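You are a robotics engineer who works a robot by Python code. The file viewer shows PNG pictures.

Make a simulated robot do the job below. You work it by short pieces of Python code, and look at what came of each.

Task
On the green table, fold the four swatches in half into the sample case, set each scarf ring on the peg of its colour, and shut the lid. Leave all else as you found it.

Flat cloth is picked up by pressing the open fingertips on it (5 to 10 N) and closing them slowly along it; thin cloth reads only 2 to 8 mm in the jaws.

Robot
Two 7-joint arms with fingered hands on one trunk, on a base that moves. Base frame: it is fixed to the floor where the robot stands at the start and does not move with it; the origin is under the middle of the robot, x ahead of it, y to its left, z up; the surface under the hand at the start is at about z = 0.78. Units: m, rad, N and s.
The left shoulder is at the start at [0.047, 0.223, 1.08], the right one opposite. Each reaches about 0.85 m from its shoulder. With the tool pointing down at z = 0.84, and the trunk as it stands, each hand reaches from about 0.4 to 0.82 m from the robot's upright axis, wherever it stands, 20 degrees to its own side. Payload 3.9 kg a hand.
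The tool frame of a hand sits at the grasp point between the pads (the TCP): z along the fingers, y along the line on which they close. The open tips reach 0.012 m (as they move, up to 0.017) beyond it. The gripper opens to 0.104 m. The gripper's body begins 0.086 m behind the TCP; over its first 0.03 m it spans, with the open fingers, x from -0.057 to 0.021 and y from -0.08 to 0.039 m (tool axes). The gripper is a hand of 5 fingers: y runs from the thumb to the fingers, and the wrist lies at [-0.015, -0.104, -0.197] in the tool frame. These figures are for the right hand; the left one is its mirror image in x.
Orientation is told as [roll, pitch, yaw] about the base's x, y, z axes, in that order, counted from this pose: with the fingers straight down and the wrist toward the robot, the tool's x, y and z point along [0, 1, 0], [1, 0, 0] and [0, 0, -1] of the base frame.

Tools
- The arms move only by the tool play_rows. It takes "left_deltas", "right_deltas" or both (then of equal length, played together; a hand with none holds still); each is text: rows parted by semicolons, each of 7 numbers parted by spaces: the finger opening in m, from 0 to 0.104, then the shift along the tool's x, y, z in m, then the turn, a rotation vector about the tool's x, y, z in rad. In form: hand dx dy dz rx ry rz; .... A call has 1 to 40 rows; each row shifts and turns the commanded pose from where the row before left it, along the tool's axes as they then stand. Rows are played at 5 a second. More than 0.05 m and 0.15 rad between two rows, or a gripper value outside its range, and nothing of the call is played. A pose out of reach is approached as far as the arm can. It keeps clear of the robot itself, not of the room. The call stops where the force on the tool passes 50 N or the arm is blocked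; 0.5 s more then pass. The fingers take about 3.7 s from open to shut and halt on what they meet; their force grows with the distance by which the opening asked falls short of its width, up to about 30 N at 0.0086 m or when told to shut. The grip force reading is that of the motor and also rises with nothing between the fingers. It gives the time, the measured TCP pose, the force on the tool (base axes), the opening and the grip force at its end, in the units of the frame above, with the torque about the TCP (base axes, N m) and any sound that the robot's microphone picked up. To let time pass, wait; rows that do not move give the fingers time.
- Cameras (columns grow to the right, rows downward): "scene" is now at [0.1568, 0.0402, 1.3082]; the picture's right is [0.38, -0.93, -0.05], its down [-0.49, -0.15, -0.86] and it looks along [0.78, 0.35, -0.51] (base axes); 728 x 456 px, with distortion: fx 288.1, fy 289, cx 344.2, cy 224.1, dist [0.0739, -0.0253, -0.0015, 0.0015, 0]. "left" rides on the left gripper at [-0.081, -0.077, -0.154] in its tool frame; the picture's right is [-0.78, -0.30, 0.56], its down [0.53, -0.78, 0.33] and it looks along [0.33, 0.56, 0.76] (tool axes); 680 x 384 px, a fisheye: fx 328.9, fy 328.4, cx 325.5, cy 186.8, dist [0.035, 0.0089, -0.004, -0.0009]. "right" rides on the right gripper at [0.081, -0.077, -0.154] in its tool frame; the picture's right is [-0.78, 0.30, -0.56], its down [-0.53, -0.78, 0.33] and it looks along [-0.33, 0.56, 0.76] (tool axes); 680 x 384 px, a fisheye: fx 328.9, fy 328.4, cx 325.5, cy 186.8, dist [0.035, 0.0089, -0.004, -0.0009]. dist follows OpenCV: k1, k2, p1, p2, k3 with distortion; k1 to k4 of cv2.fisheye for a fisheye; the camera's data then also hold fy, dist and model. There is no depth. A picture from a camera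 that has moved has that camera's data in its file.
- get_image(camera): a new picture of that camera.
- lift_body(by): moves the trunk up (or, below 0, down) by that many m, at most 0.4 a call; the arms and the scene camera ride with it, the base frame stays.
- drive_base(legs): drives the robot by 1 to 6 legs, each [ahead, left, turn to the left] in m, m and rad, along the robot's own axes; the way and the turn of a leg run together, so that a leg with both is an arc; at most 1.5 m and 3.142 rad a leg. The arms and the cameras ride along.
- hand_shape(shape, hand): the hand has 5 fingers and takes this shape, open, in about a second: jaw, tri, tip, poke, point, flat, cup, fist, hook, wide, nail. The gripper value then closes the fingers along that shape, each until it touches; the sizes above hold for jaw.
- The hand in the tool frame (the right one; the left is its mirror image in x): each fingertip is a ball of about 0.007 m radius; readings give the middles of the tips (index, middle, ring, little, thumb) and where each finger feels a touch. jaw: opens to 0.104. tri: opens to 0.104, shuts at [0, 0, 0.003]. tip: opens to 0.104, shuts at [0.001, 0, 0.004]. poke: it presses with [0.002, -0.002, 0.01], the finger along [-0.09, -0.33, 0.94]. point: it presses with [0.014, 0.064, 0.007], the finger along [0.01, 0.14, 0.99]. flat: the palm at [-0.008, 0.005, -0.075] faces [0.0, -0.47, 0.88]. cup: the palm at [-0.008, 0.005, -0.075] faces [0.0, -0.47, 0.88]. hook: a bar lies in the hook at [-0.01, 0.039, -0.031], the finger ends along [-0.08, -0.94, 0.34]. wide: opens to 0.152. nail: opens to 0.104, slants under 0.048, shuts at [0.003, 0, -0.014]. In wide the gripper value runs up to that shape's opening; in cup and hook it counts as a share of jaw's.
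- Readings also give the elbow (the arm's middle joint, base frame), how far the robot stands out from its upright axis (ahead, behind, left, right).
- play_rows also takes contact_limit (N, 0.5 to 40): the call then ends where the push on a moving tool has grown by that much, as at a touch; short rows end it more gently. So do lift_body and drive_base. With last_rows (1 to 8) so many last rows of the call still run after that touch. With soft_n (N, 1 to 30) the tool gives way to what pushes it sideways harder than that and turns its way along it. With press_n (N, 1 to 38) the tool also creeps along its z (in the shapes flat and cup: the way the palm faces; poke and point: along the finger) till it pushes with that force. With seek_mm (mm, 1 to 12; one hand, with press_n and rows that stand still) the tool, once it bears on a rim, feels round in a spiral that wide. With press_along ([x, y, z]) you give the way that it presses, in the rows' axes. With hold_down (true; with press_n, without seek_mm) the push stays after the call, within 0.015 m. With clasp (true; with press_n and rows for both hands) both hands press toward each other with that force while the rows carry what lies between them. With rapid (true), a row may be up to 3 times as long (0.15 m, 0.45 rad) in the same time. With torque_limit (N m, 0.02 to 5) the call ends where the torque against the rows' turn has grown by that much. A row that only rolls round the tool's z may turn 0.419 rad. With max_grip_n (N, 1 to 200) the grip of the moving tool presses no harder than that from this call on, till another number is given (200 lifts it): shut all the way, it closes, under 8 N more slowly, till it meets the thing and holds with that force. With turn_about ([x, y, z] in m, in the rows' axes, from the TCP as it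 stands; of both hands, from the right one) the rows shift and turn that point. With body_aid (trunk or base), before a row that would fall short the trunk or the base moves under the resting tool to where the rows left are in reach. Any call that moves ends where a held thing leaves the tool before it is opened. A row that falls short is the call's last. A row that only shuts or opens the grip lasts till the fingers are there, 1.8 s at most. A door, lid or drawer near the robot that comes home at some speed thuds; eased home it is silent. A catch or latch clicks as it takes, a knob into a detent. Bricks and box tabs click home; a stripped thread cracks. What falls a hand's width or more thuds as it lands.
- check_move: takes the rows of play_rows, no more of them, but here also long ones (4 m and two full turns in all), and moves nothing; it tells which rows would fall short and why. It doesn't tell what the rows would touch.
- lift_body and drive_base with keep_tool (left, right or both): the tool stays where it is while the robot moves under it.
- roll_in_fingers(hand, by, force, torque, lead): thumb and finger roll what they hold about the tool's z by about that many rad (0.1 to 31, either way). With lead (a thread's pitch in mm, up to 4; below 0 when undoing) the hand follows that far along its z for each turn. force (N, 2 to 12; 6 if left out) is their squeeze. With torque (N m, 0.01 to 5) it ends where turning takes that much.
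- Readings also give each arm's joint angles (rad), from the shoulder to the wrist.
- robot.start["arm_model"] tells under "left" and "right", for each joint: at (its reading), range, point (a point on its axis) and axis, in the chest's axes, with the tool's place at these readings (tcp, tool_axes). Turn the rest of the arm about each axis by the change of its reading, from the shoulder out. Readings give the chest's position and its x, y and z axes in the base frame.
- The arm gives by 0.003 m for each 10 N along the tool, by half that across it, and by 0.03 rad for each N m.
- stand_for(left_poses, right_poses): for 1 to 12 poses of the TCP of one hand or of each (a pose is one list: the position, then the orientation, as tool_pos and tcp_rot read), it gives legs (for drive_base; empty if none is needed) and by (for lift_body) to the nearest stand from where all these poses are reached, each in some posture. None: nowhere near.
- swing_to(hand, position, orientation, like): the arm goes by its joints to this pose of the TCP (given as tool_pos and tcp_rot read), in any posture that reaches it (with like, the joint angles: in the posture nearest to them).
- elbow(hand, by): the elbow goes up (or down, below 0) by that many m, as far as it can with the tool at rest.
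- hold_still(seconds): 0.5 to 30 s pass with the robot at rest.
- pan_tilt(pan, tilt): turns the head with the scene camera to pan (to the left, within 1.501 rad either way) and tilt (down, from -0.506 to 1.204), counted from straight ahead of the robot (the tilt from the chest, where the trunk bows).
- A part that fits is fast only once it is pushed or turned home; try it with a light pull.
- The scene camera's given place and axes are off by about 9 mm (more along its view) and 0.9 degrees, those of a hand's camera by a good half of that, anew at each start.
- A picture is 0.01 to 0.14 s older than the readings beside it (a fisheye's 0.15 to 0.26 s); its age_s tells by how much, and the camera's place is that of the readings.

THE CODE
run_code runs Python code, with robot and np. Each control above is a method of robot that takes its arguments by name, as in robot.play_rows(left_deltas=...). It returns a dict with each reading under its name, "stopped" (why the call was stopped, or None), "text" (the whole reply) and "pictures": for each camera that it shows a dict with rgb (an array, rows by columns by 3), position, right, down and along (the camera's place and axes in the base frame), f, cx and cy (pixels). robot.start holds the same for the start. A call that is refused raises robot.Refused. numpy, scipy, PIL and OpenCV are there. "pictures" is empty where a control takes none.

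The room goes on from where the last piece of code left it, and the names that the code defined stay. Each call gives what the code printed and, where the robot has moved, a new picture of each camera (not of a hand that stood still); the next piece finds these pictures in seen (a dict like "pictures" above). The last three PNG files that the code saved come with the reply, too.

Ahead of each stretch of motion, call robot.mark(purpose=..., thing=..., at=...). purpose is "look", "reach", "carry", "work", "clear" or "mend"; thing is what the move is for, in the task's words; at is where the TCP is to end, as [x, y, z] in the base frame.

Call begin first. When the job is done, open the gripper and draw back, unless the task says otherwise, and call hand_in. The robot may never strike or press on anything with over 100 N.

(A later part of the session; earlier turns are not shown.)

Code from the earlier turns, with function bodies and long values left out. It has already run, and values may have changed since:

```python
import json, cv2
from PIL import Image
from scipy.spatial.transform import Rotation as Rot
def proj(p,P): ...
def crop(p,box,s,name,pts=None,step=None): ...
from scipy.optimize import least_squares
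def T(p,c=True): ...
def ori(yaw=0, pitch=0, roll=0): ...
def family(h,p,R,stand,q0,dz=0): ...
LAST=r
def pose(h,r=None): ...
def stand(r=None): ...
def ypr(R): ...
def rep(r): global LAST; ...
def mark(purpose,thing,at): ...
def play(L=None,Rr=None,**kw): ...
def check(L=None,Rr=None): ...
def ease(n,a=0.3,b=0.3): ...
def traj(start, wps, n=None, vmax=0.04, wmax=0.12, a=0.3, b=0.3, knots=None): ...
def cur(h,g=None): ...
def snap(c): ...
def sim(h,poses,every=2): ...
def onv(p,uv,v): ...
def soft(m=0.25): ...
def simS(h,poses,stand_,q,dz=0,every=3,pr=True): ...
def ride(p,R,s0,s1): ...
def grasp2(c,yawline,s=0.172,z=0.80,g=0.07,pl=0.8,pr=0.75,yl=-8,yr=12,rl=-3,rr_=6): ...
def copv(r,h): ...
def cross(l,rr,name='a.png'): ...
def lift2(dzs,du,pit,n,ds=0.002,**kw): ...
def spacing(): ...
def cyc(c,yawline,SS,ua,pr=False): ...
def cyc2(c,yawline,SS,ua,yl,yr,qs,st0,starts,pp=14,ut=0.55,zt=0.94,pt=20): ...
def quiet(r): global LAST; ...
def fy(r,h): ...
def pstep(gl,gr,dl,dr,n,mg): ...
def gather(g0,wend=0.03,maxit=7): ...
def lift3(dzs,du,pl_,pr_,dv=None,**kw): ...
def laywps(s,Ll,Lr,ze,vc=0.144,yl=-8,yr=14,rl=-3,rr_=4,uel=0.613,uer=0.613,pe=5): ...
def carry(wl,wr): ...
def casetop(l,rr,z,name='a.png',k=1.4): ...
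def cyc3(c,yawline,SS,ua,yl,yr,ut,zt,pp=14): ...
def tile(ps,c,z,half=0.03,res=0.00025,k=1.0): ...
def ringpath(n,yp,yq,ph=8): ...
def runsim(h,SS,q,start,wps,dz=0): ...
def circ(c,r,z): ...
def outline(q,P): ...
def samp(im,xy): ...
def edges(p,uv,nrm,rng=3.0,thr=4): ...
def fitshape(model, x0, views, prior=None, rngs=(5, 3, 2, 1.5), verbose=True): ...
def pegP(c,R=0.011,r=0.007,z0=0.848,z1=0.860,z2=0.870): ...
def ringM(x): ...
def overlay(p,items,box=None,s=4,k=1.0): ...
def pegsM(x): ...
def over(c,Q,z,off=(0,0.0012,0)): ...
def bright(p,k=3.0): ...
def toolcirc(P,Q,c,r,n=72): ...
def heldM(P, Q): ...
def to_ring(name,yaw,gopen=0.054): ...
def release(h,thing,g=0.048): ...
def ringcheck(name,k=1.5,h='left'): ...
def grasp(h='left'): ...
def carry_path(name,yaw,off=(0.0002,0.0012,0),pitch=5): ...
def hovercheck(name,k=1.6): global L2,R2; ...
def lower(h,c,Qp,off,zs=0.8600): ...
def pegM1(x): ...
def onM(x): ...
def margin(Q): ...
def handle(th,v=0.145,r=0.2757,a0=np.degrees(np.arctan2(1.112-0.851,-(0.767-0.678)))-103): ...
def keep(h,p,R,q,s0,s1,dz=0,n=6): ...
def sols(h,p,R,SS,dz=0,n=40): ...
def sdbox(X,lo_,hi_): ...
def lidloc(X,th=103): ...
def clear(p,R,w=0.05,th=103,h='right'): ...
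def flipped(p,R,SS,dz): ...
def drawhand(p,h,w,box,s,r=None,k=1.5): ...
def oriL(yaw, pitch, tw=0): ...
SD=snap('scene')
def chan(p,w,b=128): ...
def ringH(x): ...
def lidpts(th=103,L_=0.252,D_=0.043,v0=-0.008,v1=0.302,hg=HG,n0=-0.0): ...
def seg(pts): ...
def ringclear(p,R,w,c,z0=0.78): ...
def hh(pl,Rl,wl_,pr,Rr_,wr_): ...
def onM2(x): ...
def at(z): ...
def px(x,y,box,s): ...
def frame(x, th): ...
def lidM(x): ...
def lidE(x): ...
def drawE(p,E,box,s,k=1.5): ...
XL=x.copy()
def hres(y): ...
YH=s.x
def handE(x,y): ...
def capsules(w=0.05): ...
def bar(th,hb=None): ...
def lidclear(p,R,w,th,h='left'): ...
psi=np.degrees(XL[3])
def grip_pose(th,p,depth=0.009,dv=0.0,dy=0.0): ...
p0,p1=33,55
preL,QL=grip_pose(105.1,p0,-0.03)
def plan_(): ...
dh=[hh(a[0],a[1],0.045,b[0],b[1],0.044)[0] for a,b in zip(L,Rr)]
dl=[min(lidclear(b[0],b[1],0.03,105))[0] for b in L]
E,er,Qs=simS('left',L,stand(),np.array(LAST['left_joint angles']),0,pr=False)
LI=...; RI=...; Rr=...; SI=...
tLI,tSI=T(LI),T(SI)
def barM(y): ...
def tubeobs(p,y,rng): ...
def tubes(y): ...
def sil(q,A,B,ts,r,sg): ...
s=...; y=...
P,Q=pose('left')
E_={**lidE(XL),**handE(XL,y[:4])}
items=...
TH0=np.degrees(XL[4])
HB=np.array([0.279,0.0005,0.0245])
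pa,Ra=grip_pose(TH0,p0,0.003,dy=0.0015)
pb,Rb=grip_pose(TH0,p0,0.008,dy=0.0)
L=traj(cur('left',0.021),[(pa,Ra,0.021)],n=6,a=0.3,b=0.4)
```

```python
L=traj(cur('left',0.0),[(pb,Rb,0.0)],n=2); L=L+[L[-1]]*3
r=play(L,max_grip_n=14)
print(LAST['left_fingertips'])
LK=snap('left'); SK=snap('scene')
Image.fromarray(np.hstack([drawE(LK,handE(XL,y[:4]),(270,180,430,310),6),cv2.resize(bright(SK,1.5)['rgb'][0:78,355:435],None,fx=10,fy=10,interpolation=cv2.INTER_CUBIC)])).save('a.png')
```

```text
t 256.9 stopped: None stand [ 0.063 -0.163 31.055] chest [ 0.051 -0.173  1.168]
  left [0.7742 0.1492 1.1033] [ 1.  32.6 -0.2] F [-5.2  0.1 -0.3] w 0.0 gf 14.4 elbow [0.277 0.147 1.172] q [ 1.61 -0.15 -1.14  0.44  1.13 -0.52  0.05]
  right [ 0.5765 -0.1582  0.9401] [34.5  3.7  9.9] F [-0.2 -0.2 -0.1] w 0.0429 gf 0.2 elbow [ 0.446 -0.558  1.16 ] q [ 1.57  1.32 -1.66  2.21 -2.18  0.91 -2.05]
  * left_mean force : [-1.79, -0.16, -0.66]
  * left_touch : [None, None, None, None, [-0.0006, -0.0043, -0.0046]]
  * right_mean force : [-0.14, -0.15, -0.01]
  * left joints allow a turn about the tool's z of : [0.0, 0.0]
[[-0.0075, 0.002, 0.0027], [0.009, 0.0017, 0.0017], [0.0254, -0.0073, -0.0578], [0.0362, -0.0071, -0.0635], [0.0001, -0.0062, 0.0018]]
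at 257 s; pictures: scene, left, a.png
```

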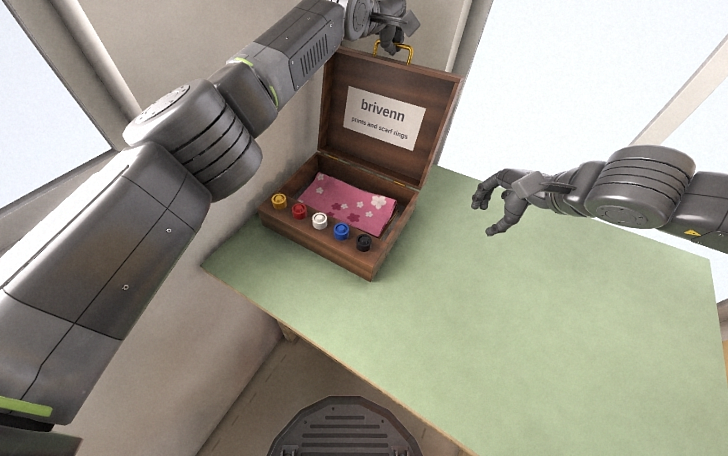

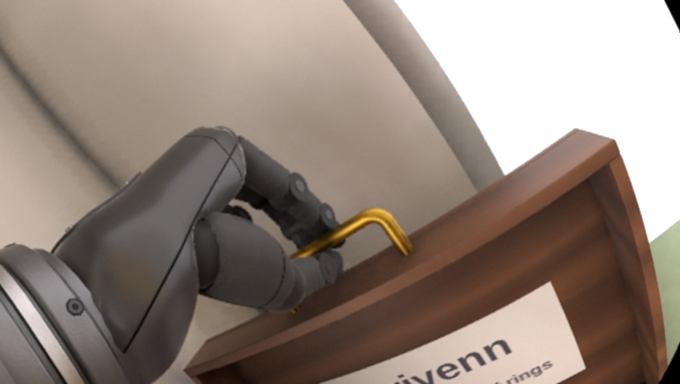

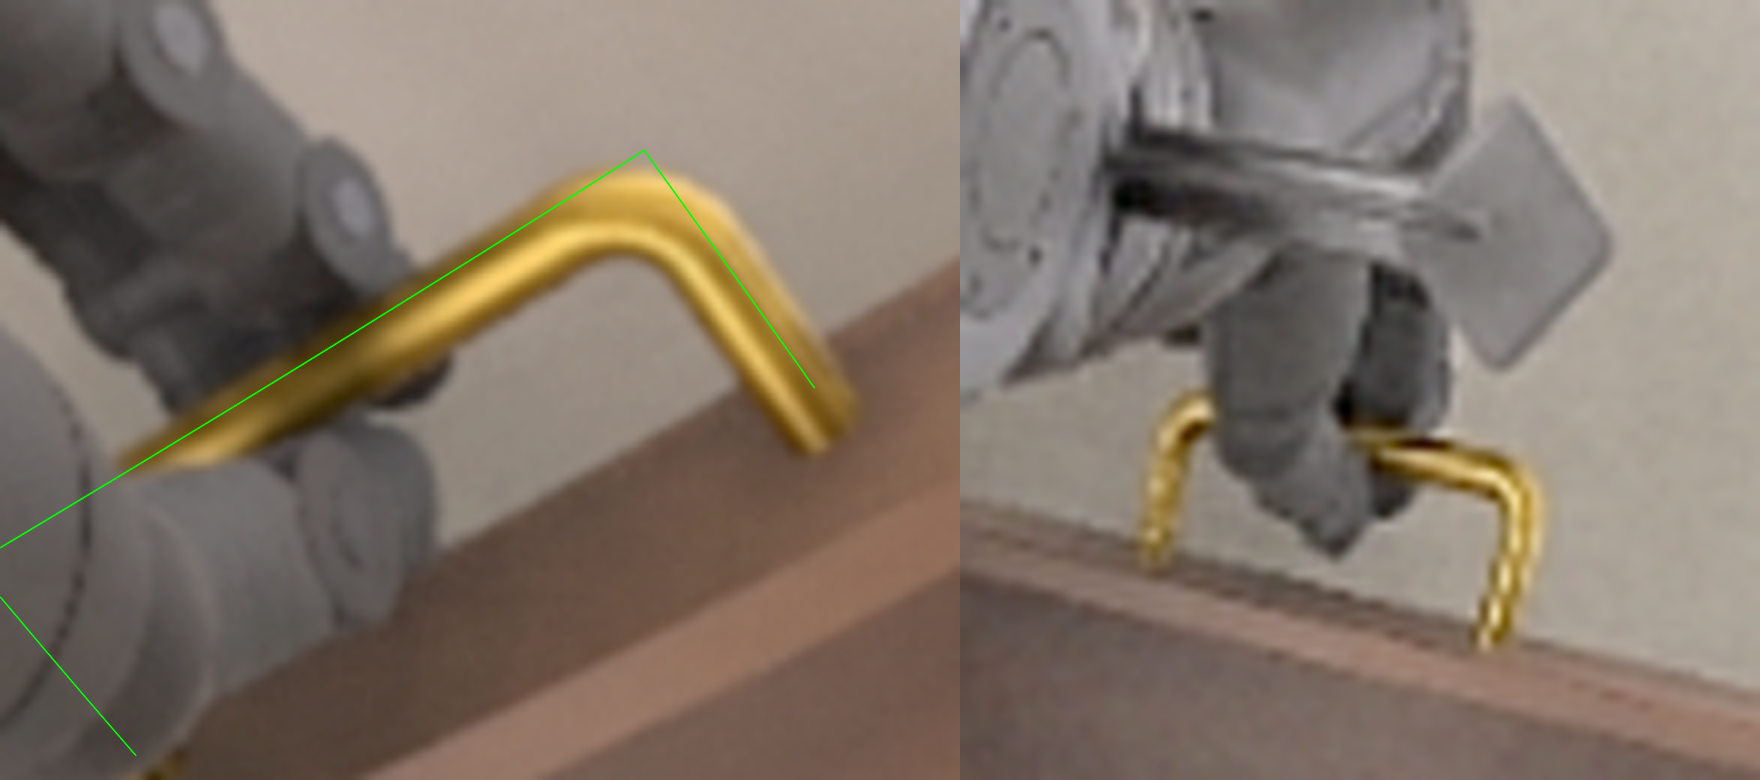

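```python
P,Q=pose('left'); p1=52
cagept=np.array([0,-0.001,-0.0075])
b0=P+Q@cagept; o,F0=frame(XL,0); Rz=Rot.from_euler('z',XL[3]).as_matrix()
d0=Rz.T@(b0-o); r0=np.hypot(d0[0],d0[2]); a0=np.degrees(np.arctan2(d0[2],-d0[0])); print('r',r0,'angle',a0,'v',d0[1])
aoff=np.degrees(np.arctan2(HB[2],HB[0]))
def arcpose(th,r=0.276):
    # th: lid angle
    f=th/(a0-aoff); a=np.radians(th+aoff); rr=r+(r0-r)*np.clip((f-0.93)/0.07,0,1)
    R=ori(psi,p1+(p0-p1)*np.clip(f,0,1),0)
    return o+Rz@np.array([-rr*np.cos(a),d0[1],rr*np.sin(a)])-R@cagept,R,0.0
TH1=a0-aoff
arc=[arcpose(TH1+(0-TH1)*s_) for s_ in ease(24,0.2,0.25)]
qn=np.array(LAST['left_joint angles'])
for qq,el in family('left',P,Q,stand(),qn):
    E,er,Qs=simS('left',arc,stand(),qq,0,pr=False)
    print(qq.round(2),el.round(3),'max v',E[:,1].max().round(3),'end',E[-1].round(2),Qs[-1].round(2),er.max().round(4))
```

```text
r 0.2772479341387338 angle 110.02422960150184 v 0.0009883046130437828
[ 1.5  -0.4   0.23  0.39  0.08 -0.67 -0.37] [0.291 0.093 1.151] max v 0.091 end [-0.07 -0.    0.84] [-0.17 -0.06 -0.02  2.07  1.04 -0.61 -1.03] 0.0001
[ 1.5  -0.37  0.08  0.39  0.19 -0.66 -0.32] [0.29  0.1   1.149] max v 0.098 end [-0.07  0.    0.84] [-0.17 -0.04 -0.03  2.07  1.03 -0.59 -1.01] 0.0001
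[ 1.5  -0.34 -0.08  0.39  0.31 -0.66 -0.27] [0.289 0.106 1.149] max v 0.107 end [-0.1   0.07  0.85] [-0.14  0.2  -0.2   2.07  0.88 -0.37 -0.68] 0.0001
[ 1.5  -0.31 -0.23  0.39  0.42 -0.65 -0.22] [0.287 0.112 1.15 ] max v 0.138 end [-0.11  0.11  0.86] [-0.11  0.34 -0.3   2.07  0.62 -0.27 -0.33] 0.0001
[ 1.51 -0.28 -0.38  0.39  0.54 -0.63 -0.17] [0.286 0.119 1.152] max v 0.182 end [-0.11  0.14  0.86] [-0.08  0.41 -0.37  2.07  0.37 -0.23 -0.02] 0.0001
[ 1.52 -0.26 -0.53  0.39  0.66 -0.61 -0.13] [0.285 0.124 1.154] max v 0.225 end [-0.11  0.16  0.87] [-0.05  0.47 -0.42  2.07  0.12 -0.21  0.27] 0.0001
[ 1.54 -0.23 -0.69  0.39  0.78 -0.59 -0.09] [0.283 0.13  1.158] max v 0.264 end [-0.11  0.17  0.88] [-0.02  0.52 -0.48  2.07 -0.14 -0.21  0.56] 0.0002
[ 1.56 -0.21 -0.83  0.39  0.9  -0.57 -0.05] [0.282 0.134 1.162] max v 0.295 end [-0.11  0.19  0.89] [ 0.01  0.58 -0.54  2.07 -0.4  -0.23  0.87] 0.0001
[ 1.59 -0.19 -0.98  0.39  1.02 -0.54 -0.01] [0.281 0.138 1.167] max v 0.318 end [-0.11  0.22  0.9 ] [ 0.08  0.66 -0.64  2.07 -0.68 -0.29  1.21] 0.0001
[ 1.61 -0.18 -1.13  0.39  1.15 -0.52  0.02] [0.28  0.141 1.173] max v 0.334 end [-0.1   0.26  0.93] [ 0.22  0.78 -0.84  2.07 -0.92 -0.41  1.56] 0.0002
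[ 1.64 -0.17 -1.28  0.39  1.28 -0.49  0.04] [0.279 0.143 1.179] max v 0.346 end [-0.08  0.3   0.96] [ 0.44  0.87 -1.12  2.07 -1.03 -0.57  1.79] 0.0001
[ 1.67 -0.16 -1.42  0.39  1.41 -0.46  0.05] [0.278 0.144 1.185] max v 0.353 end [-0.05  0.32  0.99] [ 0.65  0.92 -1.38  2.07 -1.05 -0.7   1.91] 0.0001
[ 1.69 -0.16 -1.56  0.39  1.55 -0.43  0.06] [0.278 0.145 1.191] max v 0.358 end [-0.03  0.33  1.01] [ 0.83  0.93 -1.6   2.07 -1.06 -0.8   2.  ] 0.0002
[ 1.72 -0.16 -1.69  0.39  1.69 -0.4   0.06] [0.278 0.144 1.197] max v 0.361 end [-0.01  0.34  1.03] [ 0.98  0.92 -1.78  2.07 -1.05 -0.89  2.07] 0.0002
[ 1.75 -0.17 -1.82  0.39  1.83 -0.37  0.04] [0.277 0.143 1.202] max v 0.362 end [-0.    0.35  1.05] [ 1.08  0.9  -1.9   2.07 -1.04 -0.94  2.11] 0.0002
[ 1.77 -0.17 -1.95  0.39  1.98 -0.35  0.02] [0.277 0.141 1.208] max v 0.362 end [0.   0.35 1.05] [ 1.08  0.9  -1.91  2.07 -1.04 -0.95  2.11] 0.0002
[ 1.79 -0.18 -2.06  0.39  2.14 -0.33 -0.02] [0.278 0.138 1.212] max v 0.362 end [0.   0.35 1.05] [ 1.08  0.9  -1.91  2.07 -1.04 -0.95  2.11] 0.0002
[ 1.81 -0.19 -2.17  0.39  2.3  -0.31 -0.06] [0.278 0.136 1.216] max v 0.362 end [0.   0.35 1.05] [ 1.08  0.9  -1.91  2.07 -1.04 -0.95  2.11] 0.0002
[ 1.83 -0.21 -2.28  0.39  2.46 -0.29 -0.12] [0.278 0.133 1.219] max v 0.362 end [0.   0.35 1.05] [ 1.08  0.9  -1.91  2.07 -1.04 -0.95  2.11] 0.0002
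at 257 s; pictures: none, as the robot has not moved
```

```python
pend=arcpose(0)[0]
mark('work','lid',pend)
r=rep(robot.elbow(hand='left',by=-0.021))
P,Q=pose('left'); qn=np.array(LAST['left_joint angles'])
E,er,Qs=simS('left',arc,stand(),qn,0,every=2)
```

```text
t 258.2 stopped: None stand [ 0.063 -0.163 31.055] chest [ 0.051 -0.173  1.168]
  left [0.7744 0.1493 1.1022] [ 1.  32.5 -0.1] F [-3.9 -0.2 -0.1] w 0.0 gf 13.9 elbow [0.281 0.136 1.156] q [ 1.53 -0.2  -0.76  0.44  0.82 -0.6  -0.04]
  right [ 0.5768 -0.1583  0.94  ] [34.4  3.7  9.9] F [-0.3 -0.1 -0.1] w 0.0429 gf 0.0 elbow [ 0.446 -0.558  1.16 ] q [ 1.57  1.32 -1.67  2.21 -2.18  0.91 -2.05]
  * left_touch : [None, None, None, None, [0.0, -0.0029, -0.0033]]
   left 0 [0.772 0.149 1.104] elbow [0.28  0.14  1.151] [ 1.52 -0.19 -0.78  0.47  0.79 -0.6  -0.  ] 0.0
   left 2 [0.75  0.149 1.11 ] elbow [0.265 0.173 1.122] [ 1.44 -0.08 -0.81  0.77  0.68 -0.7   0.17] 0.0001
   left 4 [0.705 0.148 1.118] elbow [0.237 0.211 1.086] [ 1.33  0.06 -0.81  1.14  0.58 -0.83  0.32] 0.0001
   left 6 [0.651 0.147 1.118] elbow [0.202 0.241 1.053] [ 1.22  0.2  -0.79  1.46  0.51 -0.93  0.43] 0.0
   left 8 [0.598 0.146 1.107] elbow [0.163 0.262 1.022] [ 1.1   0.31 -0.77  1.73  0.46 -0.99  0.5 ] 0.0
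   left 10 [0.548 0.145 1.086] elbow [0.119 0.275 0.992] [ 0.96  0.42 -0.74  1.94  0.4  -1.    0.56] 0.0
   left 12 [0.504 0.144 1.056] elbow [0.068 0.279 0.963] [ 0.79  0.52 -0.71  2.11  0.31 -0.94  0.61] 0.0
   left 14 [0.466 0.143 1.017] elbow [0.011 0.273 0.938] [ 0.59  0.61 -0.68  2.22  0.19 -0.83  0.65] 0.0
   left 16 [0.436 0.143 0.972] elbow [-0.044  0.255  0.917] [ 0.37  0.65 -0.64  2.25  0.04 -0.66  0.68] 0.0
   left 18 [0.417 0.142 0.924] elbow [-0.087  0.225  0.9  ] [ 0.16  0.64 -0.58  2.2  -0.12 -0.46  0.71] 0.0
   left 20 [0.409 0.142 0.889] elbow [-0.107  0.198  0.888] [ 0.04  0.59 -0.53  2.13 -0.22 -0.31  0.71] 0.0
   left 22 [0.406 0.142 0.871] elbow [-0.114  0.184  0.882] [-0.    0.55 -0.51  2.08 -0.26 -0.23  0.7 ] 0.0
   left 23 [0.406 0.142 0.869] elbow [-0.114  0.182  0.881] [-0.01  0.55 -0.5   2.07 -0.26 -0.22  0.7 ] 0.0
at 258 s; pictures: scene
```

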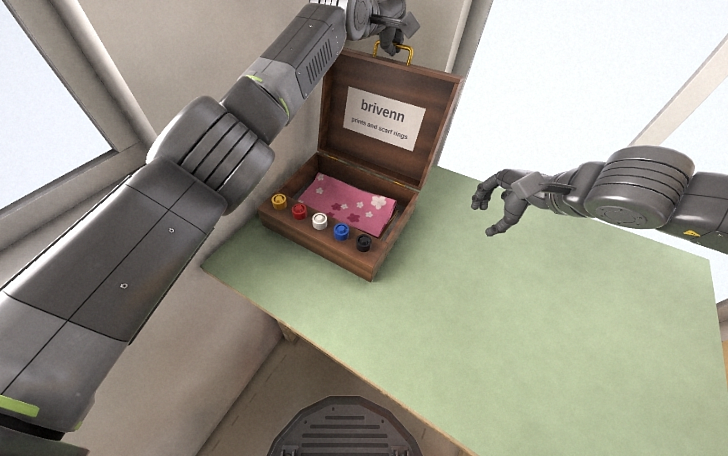

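```python
r=rep(robot.elbow(hand='left',by=-0.012))
P,Q=pose('left'); qn=np.array(LAST['left_joint angles'])
E,er,Qs=simS('left',arc,stand(),qn,0,every=2)
```

```text
t 259.1 stopped: None stand [ 0.063 -0.163 31.055] chest [ 0.051 -0.174  1.168]
  left [0.7744 0.1493 1.1023] [ 1.  32.5 -0.2] F [-3.9  0.4 -0.4] w 0.0 gf 14.4 elbow [0.284 0.122 1.146] q [ 1.49 -0.26 -0.41  0.44  0.55 -0.65 -0.16]
  right [ 0.5769 -0.1584  0.9401] [34.4  3.7  9.9] F [-0.1  0.   0. ] w 0.0429 gf 0.0 elbow [ 0.445 -0.559  1.161] q [ 1.57  1.32 -1.67  2.21 -2.18  0.91 -2.05]
  * left_touch : [None, None, None, None, [0.0003, -0.0027, -0.0028]]
   left 0 [0.772 0.149 1.104] elbow [0.284 0.124 1.14 ] [ 1.47 -0.26 -0.42  0.47  0.52 -0.65 -0.13] 0.0
   left 2 [0.75  0.149 1.11 ] elbow [0.273 0.141 1.1  ] [ 1.35 -0.2  -0.44  0.77  0.45 -0.79 -0.03] 0.0001
   left 4 [0.705 0.148 1.118] elbow [0.251 0.16  1.052] [ 1.2  -0.11 -0.45  1.14  0.4  -0.94  0.06] 0.0001
   left 6 [0.651 0.147 1.118] elbow [0.222 0.175 1.008] [ 1.06 -0.03 -0.45  1.46  0.38 -1.06  0.11] 0.0
   left 8 [0.598 0.146 1.107] elbow [0.188 0.184 0.969] [ 0.92  0.05 -0.43  1.73  0.37 -1.13  0.14] 0.0
   left 10 [0.548 0.145 1.086] elbow [0.146 0.188 0.932] [ 0.76  0.13 -0.41  1.94  0.36 -1.14  0.16] 0.0
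   left 12 [0.504 0.144 1.056] elbow [0.093 0.185 0.899] [ 0.58  0.2  -0.39  2.11  0.36 -1.08  0.16] 0.0
   left 14 [0.466 0.143 1.017] elbow [0.03  0.176 0.873] [ 0.38  0.28 -0.36  2.22  0.35 -0.94  0.14] 0.0
   left 16 [0.436 0.143 0.972] elbow [-0.034  0.161  0.86 ] [ 0.18  0.34 -0.34  2.25  0.34 -0.73  0.1 ] 0.0
   left 18 [0.417 0.142 0.924] elbow [-0.084  0.148  0.86 ] [ 0.02  0.39 -0.34  2.2   0.34 -0.49  0.05] 0.0
   left 20 [0.409 0.142 0.889] elbow [-0.106  0.143  0.863] [-0.05  0.41 -0.36  2.13  0.34 -0.32  0.03] 0.0
   left 22 [0.406 0.142 0.871] elbow [-0.113  0.141  0.864] [-0.07  0.42 -0.37  2.08  0.34 -0.24  0.01] 0.0001
   left 23 [0.406 0.142 0.869] elbow [-0.114  0.141  0.864] [-0.08  0.42 -0.38  2.07  0.34 -0.23  0.01] 0.0
at 259 s; pictures: scene
```

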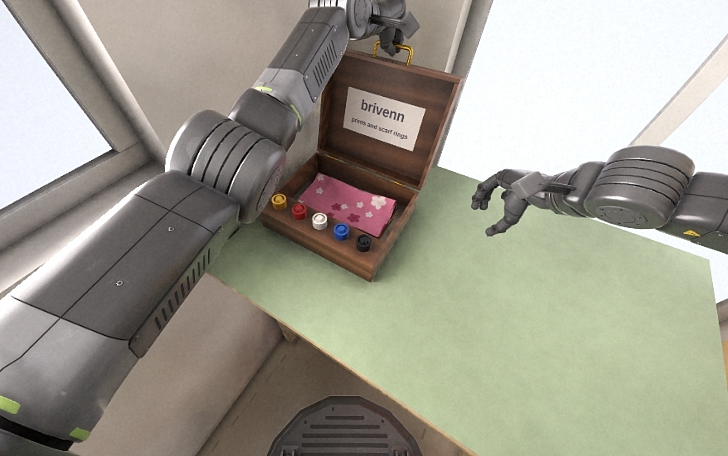

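```python
L=[arcpose(t_) for t_ in (TH1-1.5,TH1-3.5,TH1-5.5,TH1-7.5)]
r=play(L,contact_limit=10)
LM=snap('left'); RM=snap('right'); SM=snap('scene')
Xn=XL.copy(); Xn[4]=np.radians(TH1-7.5)
Image.fromarray(np.hstack([overlay(bright(RM,1.4),items+[(np.linspace(a,b,9),'loop') for a,b in lidE(Xn).values()],box=(0,0,400,240),s=2.5),drawE(LM,handE(Xn,y[:4]),(270,180,430,300),5)])).save('b.png')
```

```text
t 261.1 stopped: None stand [ 0.063 -0.163 31.055] chest [ 0.052 -0.173  1.168]
  left [0.7398 0.1488 1.1146] [ 1.  34.6  0.3] F [-0.7  2.  -7.3] w 0.0 gf 14.0 elbow [0.264 0.158 1.089] q [ 1.32 -0.13 -0.53  0.9   0.48 -0.82  0.06]
  right [ 0.5771 -0.1582  0.9399] [34.4  3.7  9.9] F [-0.  -0.1  0.2] w 0.0429 gf 0.0 elbow [ 0.444 -0.559  1.16 ] q [ 1.57  1.32 -1.66  2.21 -2.18  0.91 -2.05]
  * left_touch : [None, None, None, None, [-0.0009, -0.0025, -0.0023]]
  * left joints allow a turn about the tool's z of : [0.524, -1.222]
at 261 s; pictures: scene, left, b.png
```

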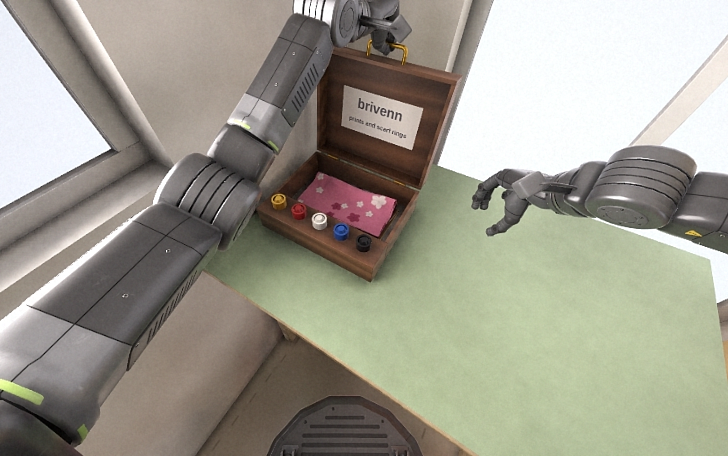

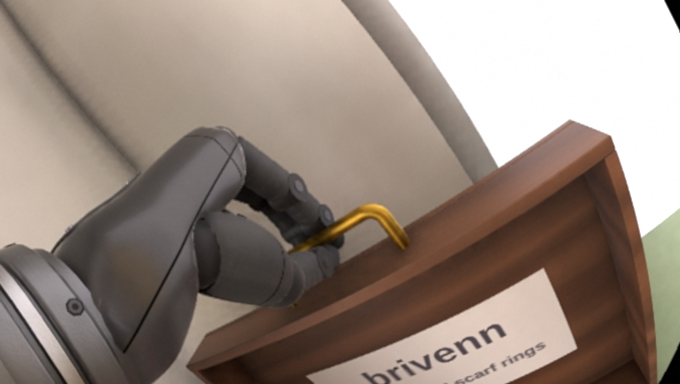

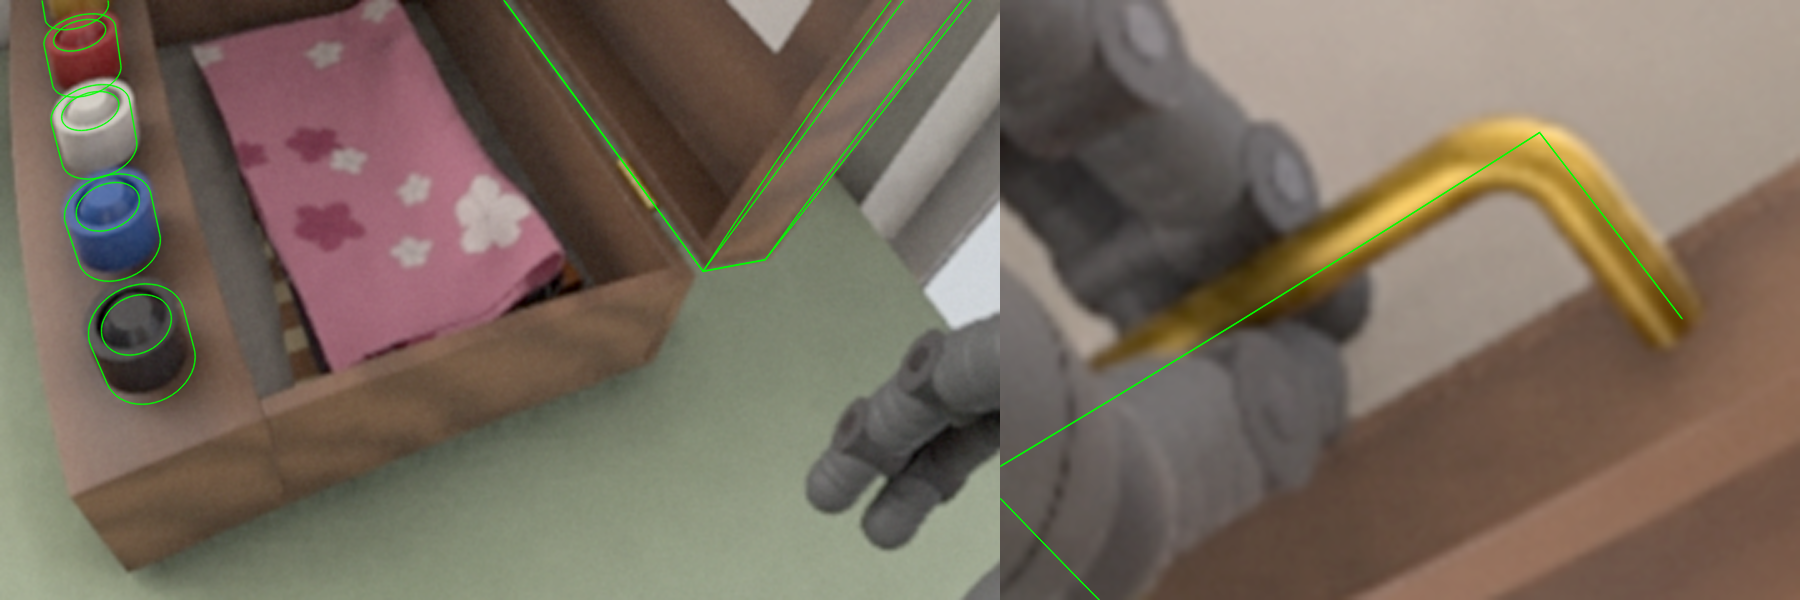

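```python
P,Q=pose('left'); print('aim',L[-1][0].round(4),ypr(L[-1][1]),'is',P.round(4),ypr(Q))
b=P+Q@cagept; d=Rz.T@(b-o); print('r now',np.hypot(d[0],d[2]),'angle',np.degrees(np.arctan2(d[2],-d[0]))-aoff)
print(LAST['left_fingertips'],LAST['left_ft_torque'])
```

```text
aim [0.7393 0.1486 1.1124] [ 1.1 34.4  0. ] is [0.7398 0.1488 1.1146] [ 1.  34.6  0.3]
r now 0.2782298551751079 angle 97.50189743252484
[[-0.0071, 0.0024, 0.0034], [0.0088, 0.0012, 0.0025], [0.0245, -0.0046, -0.0661], [0.0368, -0.0052, -0.0712], [0.0001, -0.0062, 0.0018]] [0.0, -0.14, -0.03]
at 261 s; pictures: none, as the robot has not moved
```

```python
def rows_from(p,R,poses):
    out=[]
    for P_,Q_,g_ in poses:
        d=R.T@(np.array(P_)-p); w=Rot.from_matrix(R.T@Q_).as_rotvec()
        out.append('%.4f %.5f %.5f %.5f %.5f %.5f %.5f'%(g_,*d,*w)); p,R=np.array(P_),Q_
    return '; '.join(out)
def arcp(th,rr):
    f=th/TH1; a=np.radians(th+aoff); R=ori(psi,p1+(p0-p1)*np.clip(f,0,1),0)
    return o+Rz@np.array([-rr*np.cos(a),d0[1],rr*np.sin(a)])-R@cagept,R,0.0
ths=97.5+(6-97.5)*ease(24,0.2,0.35)
L=[arcp(t_,0.274+0.003*np.clip((t_-93)/4.5,0,1)) for t_ in ths]
print(np.round(ths,1)); print([lidclear(p,R,0,t_)[0][0] for (p,R,_),t_ in zip(L,ths)])
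txt=rows_from(P+np.array([0,-0.0003,0.0015]),Q,L)
E,er,Qs=simS('left',L,stand(),np.array(LAST['left_joint angles']),0,pr=False); print(E[:,1].max(),er.max())
t_=robot.check_move(left_deltas=txt)['text']; print(t_)
if 'every row' in t_ and E[:,1].max()<0.23:
    r=rep(robot.play_rows(left_deltas=txt))
    P,Q=pose('left'); b=P+Q@cagept; d=Rz.T@(b-o); print('r now',np.hypot(d[0],d[2]),'angle',np.degrees(np.arctan2(d[2],-d[0]))-aoff)
    LN=snap('left'); RN=snap('right'); SN=snap('scene')
    Xn=XL.copy(); Xn[4]=np.radians(6)
    Image.fromarray(np.hstack([overlay(bright(RN,1.4),[(np.linspace(a,b,9),'loop') for a,b in lidE(Xn).values()],box=(0,0,400,240),s=2.5),drawE(LN,handE(Xn,y[:4]),(270,180,430,300),5)])).save('b.png')
```

```text
[97.  95.3 92.6 88.7 83.8 78.6 73.3 68.1 62.8 57.5 52.3 47.  41.8 36.5 31.2 26.  21.3 17.3 13.8 11.   8.8  7.3  6.3  6. ]
[0.0062, 0.0051, 0.0035, 0.0034, 0.0034, 0.0034, 0.0035, 0.0036, 0.0038, 0.0041, 0.0045, 0.004, 0.0034, 0.0029, 0.0025, 0.0021, 0.0019, 0.0017, 0.0016, 0.0015, 0.0015, 0.0015, 0.0014, 0.0014]
0.21109628426708818 0.0001946551822359585
every row is in reach
left fingertips at the last pose, as now bent (base frame): [[0.383, 0.212, 0.896], [0.378, 0.227, 0.895], [0.319, 0.231, 0.933], [0.313, 0.242, 0.936], [0.375, 0.218, 0.889]]
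t 266.4 stopped: None stand [ 0.063 -0.163 31.055] chest [ 0.049 -0.173  1.167]
  left [0.4106 0.1422 0.8962] [ 1.2 50.7 -0.2] F [-0.2  0.4 -0.9] w 0.0 gf 13.8 elbow [-0.105  0.184  0.88 ] q [ 0.03  0.54 -0.47  2.14  0.01 -0.33  0.47]
  right [ 0.576  -0.1586  0.9403] [34.4  3.8  9.9] F [-0.2 -0.2  0. ] w 0.0429 gf 0.1 elbow [ 0.444 -0.559  1.159] q [ 1.57  1.32 -1.66  2.2  -2.18  0.91 -2.05]
  * left_touch : [[-0.0093, 0.0053, -0.0112], None, None, None, None]
  * left joints allow a turn about the tool's z of : [5.061, -0.698]
r now 0.2751913388919499 angle 5.78539658984191
at 266 s; pictures: scene, left, b.png
```

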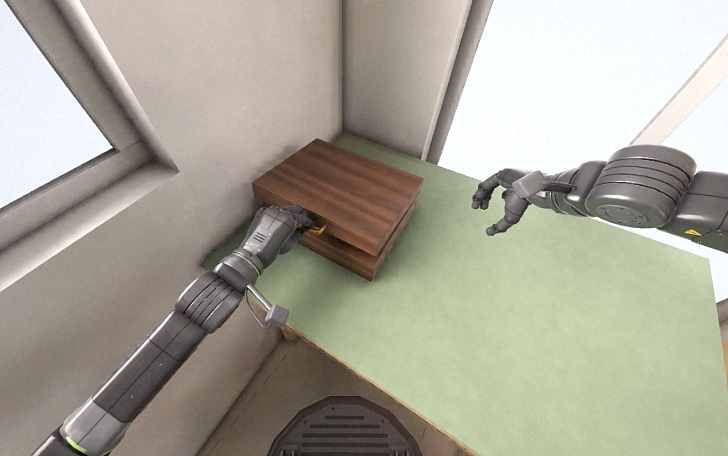

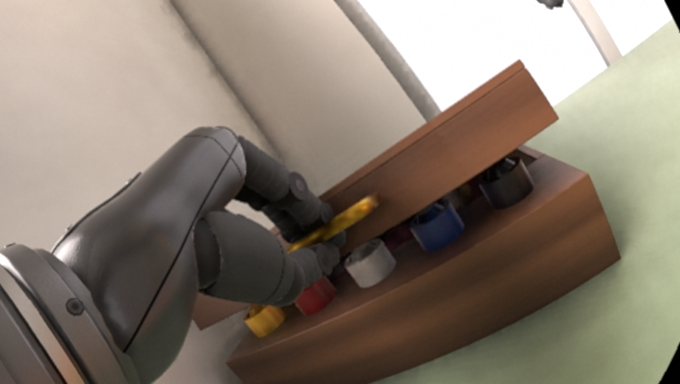

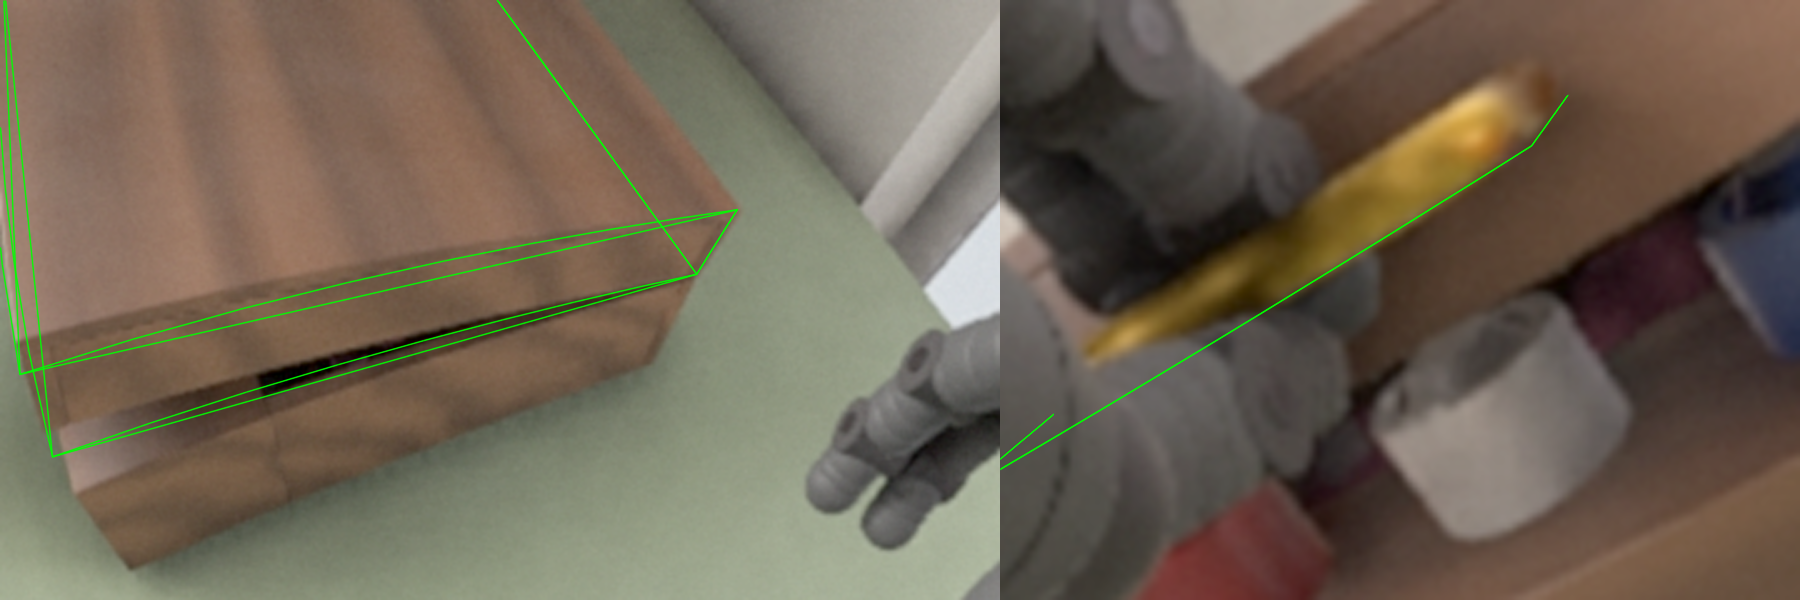

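```python
P,Q=pose('left')
L=[arcp(t_,0.2755) for t_ in (4.9,3.8,2.7,1.8,1.0,0.3,-0.3,-0.8,-1.3,-1.8,-2.3,-2.8)]
r=play(L,contact_limit=6)
P,Q=pose('left'); b=P+Q@cagept; d=Rz.T@(b-o); print('r now',np.hypot(d[0],d[2]),'angle',np.degrees(np.arctan2(d[2],-d[0]))-aoff)
LO=snap('left'); RO=snap('right'); SO=snap('scene')
crop(bright(LO,1.5),(170,40,680,384),3,'a.png'); crop(bright(RO,1.5),(0,40,330,250),4,'b.png')
```

```text
t 269.1 stopped: None stand [ 0.063 -0.163 31.055] chest [ 0.049 -0.174  1.167]
  left [0.406  0.1423 0.857 ] [ 0.8 52.4  0.4] F [0.3 0.6 1.1] w 0.0 gf 13.6 elbow [-0.116  0.161  0.873] q [-0.05  0.5  -0.45  2.03 -0.04 -0.16  0.44]
  right [ 0.5758 -0.1589  0.9406] [34.4  3.8  9.9] F [-0.1 -0.2  0.1] w 0.0429 gf 0.1 elbow [ 0.444 -0.559  1.159] q [ 1.57  1.32 -1.66  2.2  -2.18  0.91 -2.05]
  * left_touch : [[-0.0102, 0.0056, -0.0117], None, None, None, None]
  * left joints allow a turn about the tool's z of : [4.887, -0.698]
r now 0.27524665929795394 angle -2.4803634254635507
at 269 s; pictures: scene, left, a.png, b.png
```

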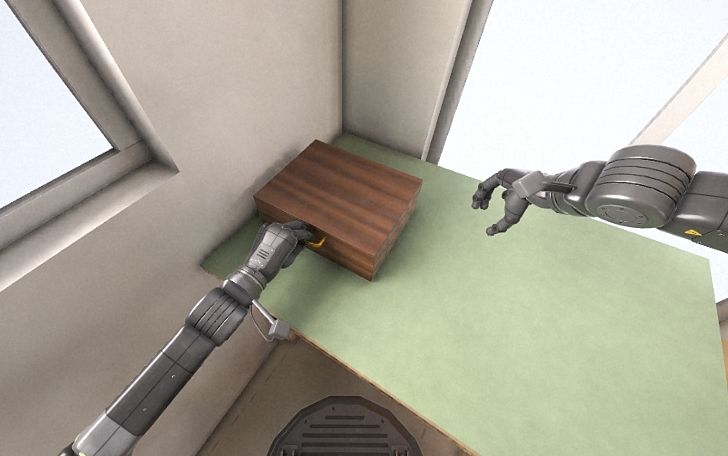

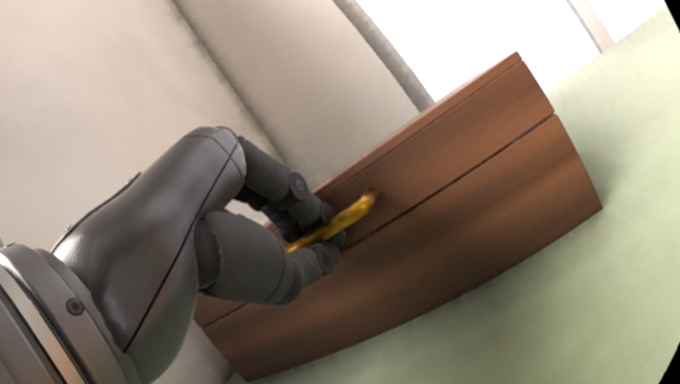

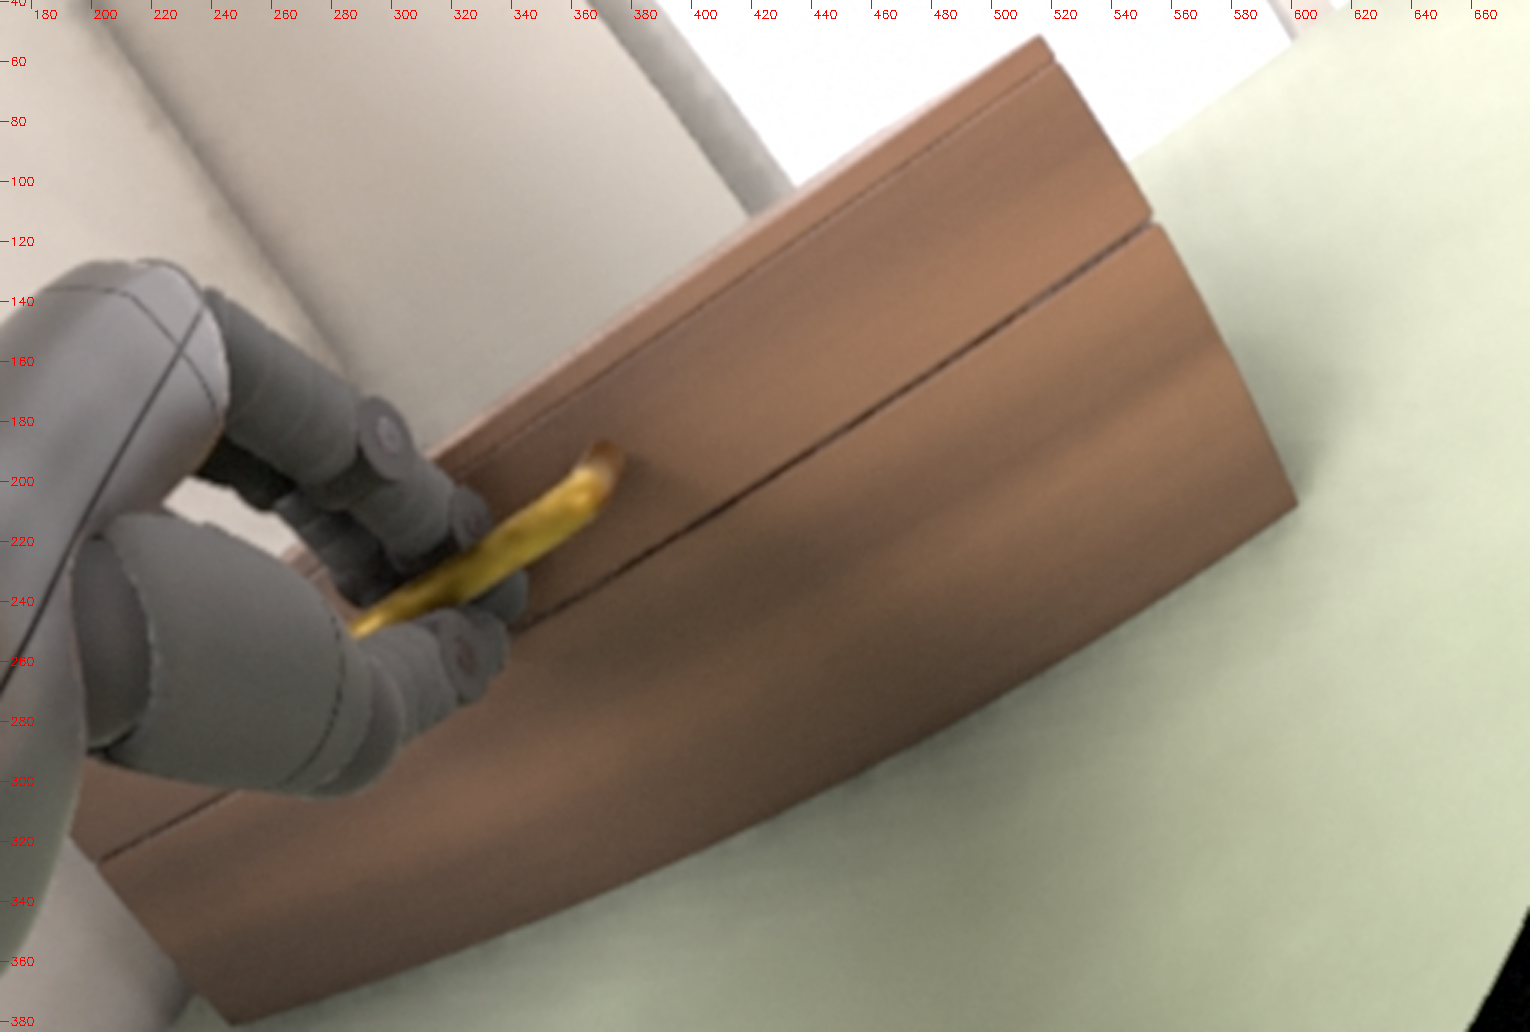

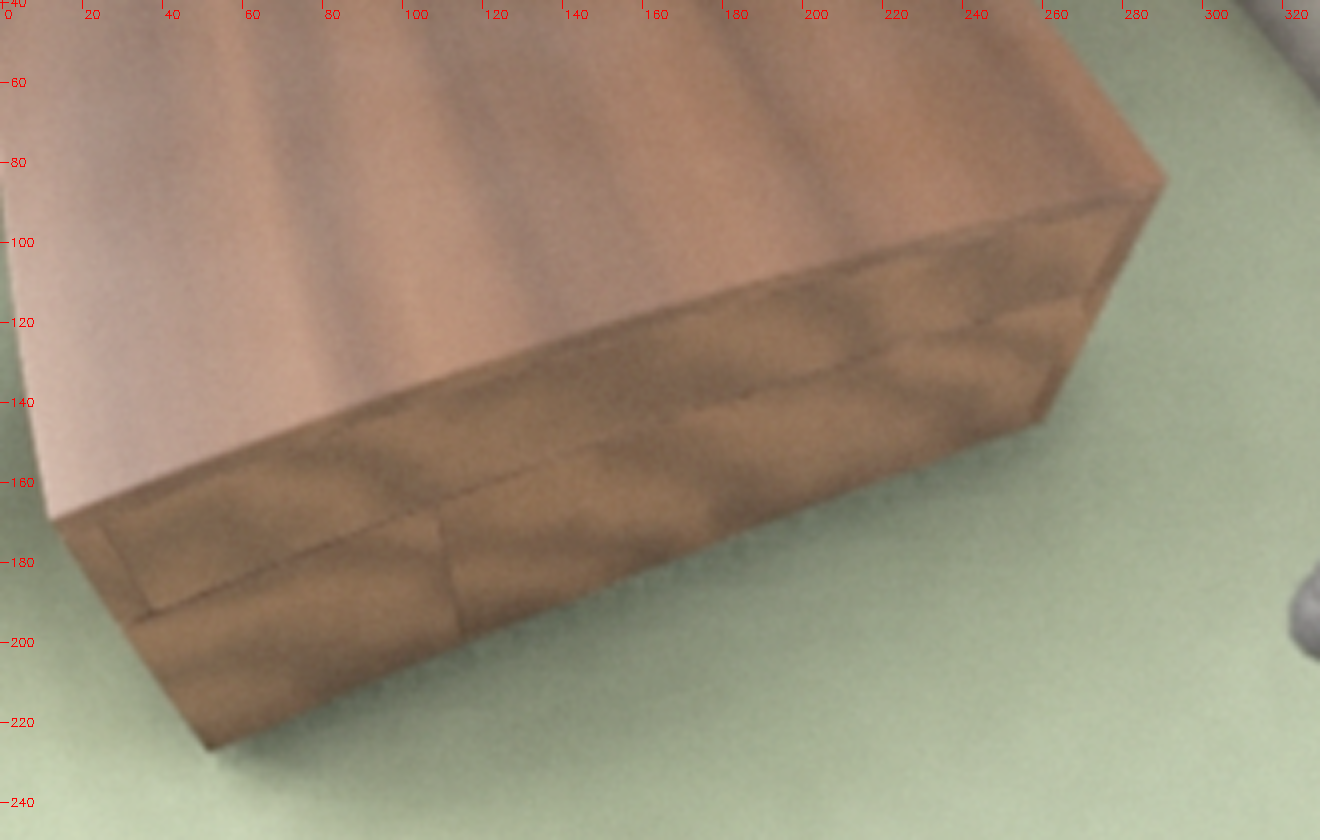

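```python
P,Q=pose('left')
L=[(P+[0,0,-0.001*k],Q,0.0) for k in (1,2,3,4)]
r=play(L,contact_limit=4)
LP=snap('left'); RP_=snap('right')
crop(bright(LP,1.5),(380,30,640,230),5,'a.png')
```

```text
t 270.4 stopped: None stand [ 0.063 -0.163 31.055] chest [ 0.049 -0.174  1.167]
  left [0.4071 0.1421 0.8528] [ 0.8 52.3  0.3] F [1.8 0.4 3.1] w 0.0 gf 2.6 elbow [-0.116  0.16   0.872] q [-0.05  0.49 -0.45  2.02 -0.05 -0.15  0.44]
  right [ 0.5758 -0.1592  0.9405] [34.4  3.8  9.9] F [-0.2 -0.2  0. ] w 0.0429 gf 0.1 elbow [ 0.444 -0.559  1.159] q [ 1.57  1.32 -1.66  2.2  -2.18  0.91 -2.05]
  * left_touch : [[-0.0102, 0.0079, -0.016], None, None, None, None]
  * left joints allow a turn about the tool's z of : [4.887, -0.698]
at 270 s; pictures: scene, left, a.png
```

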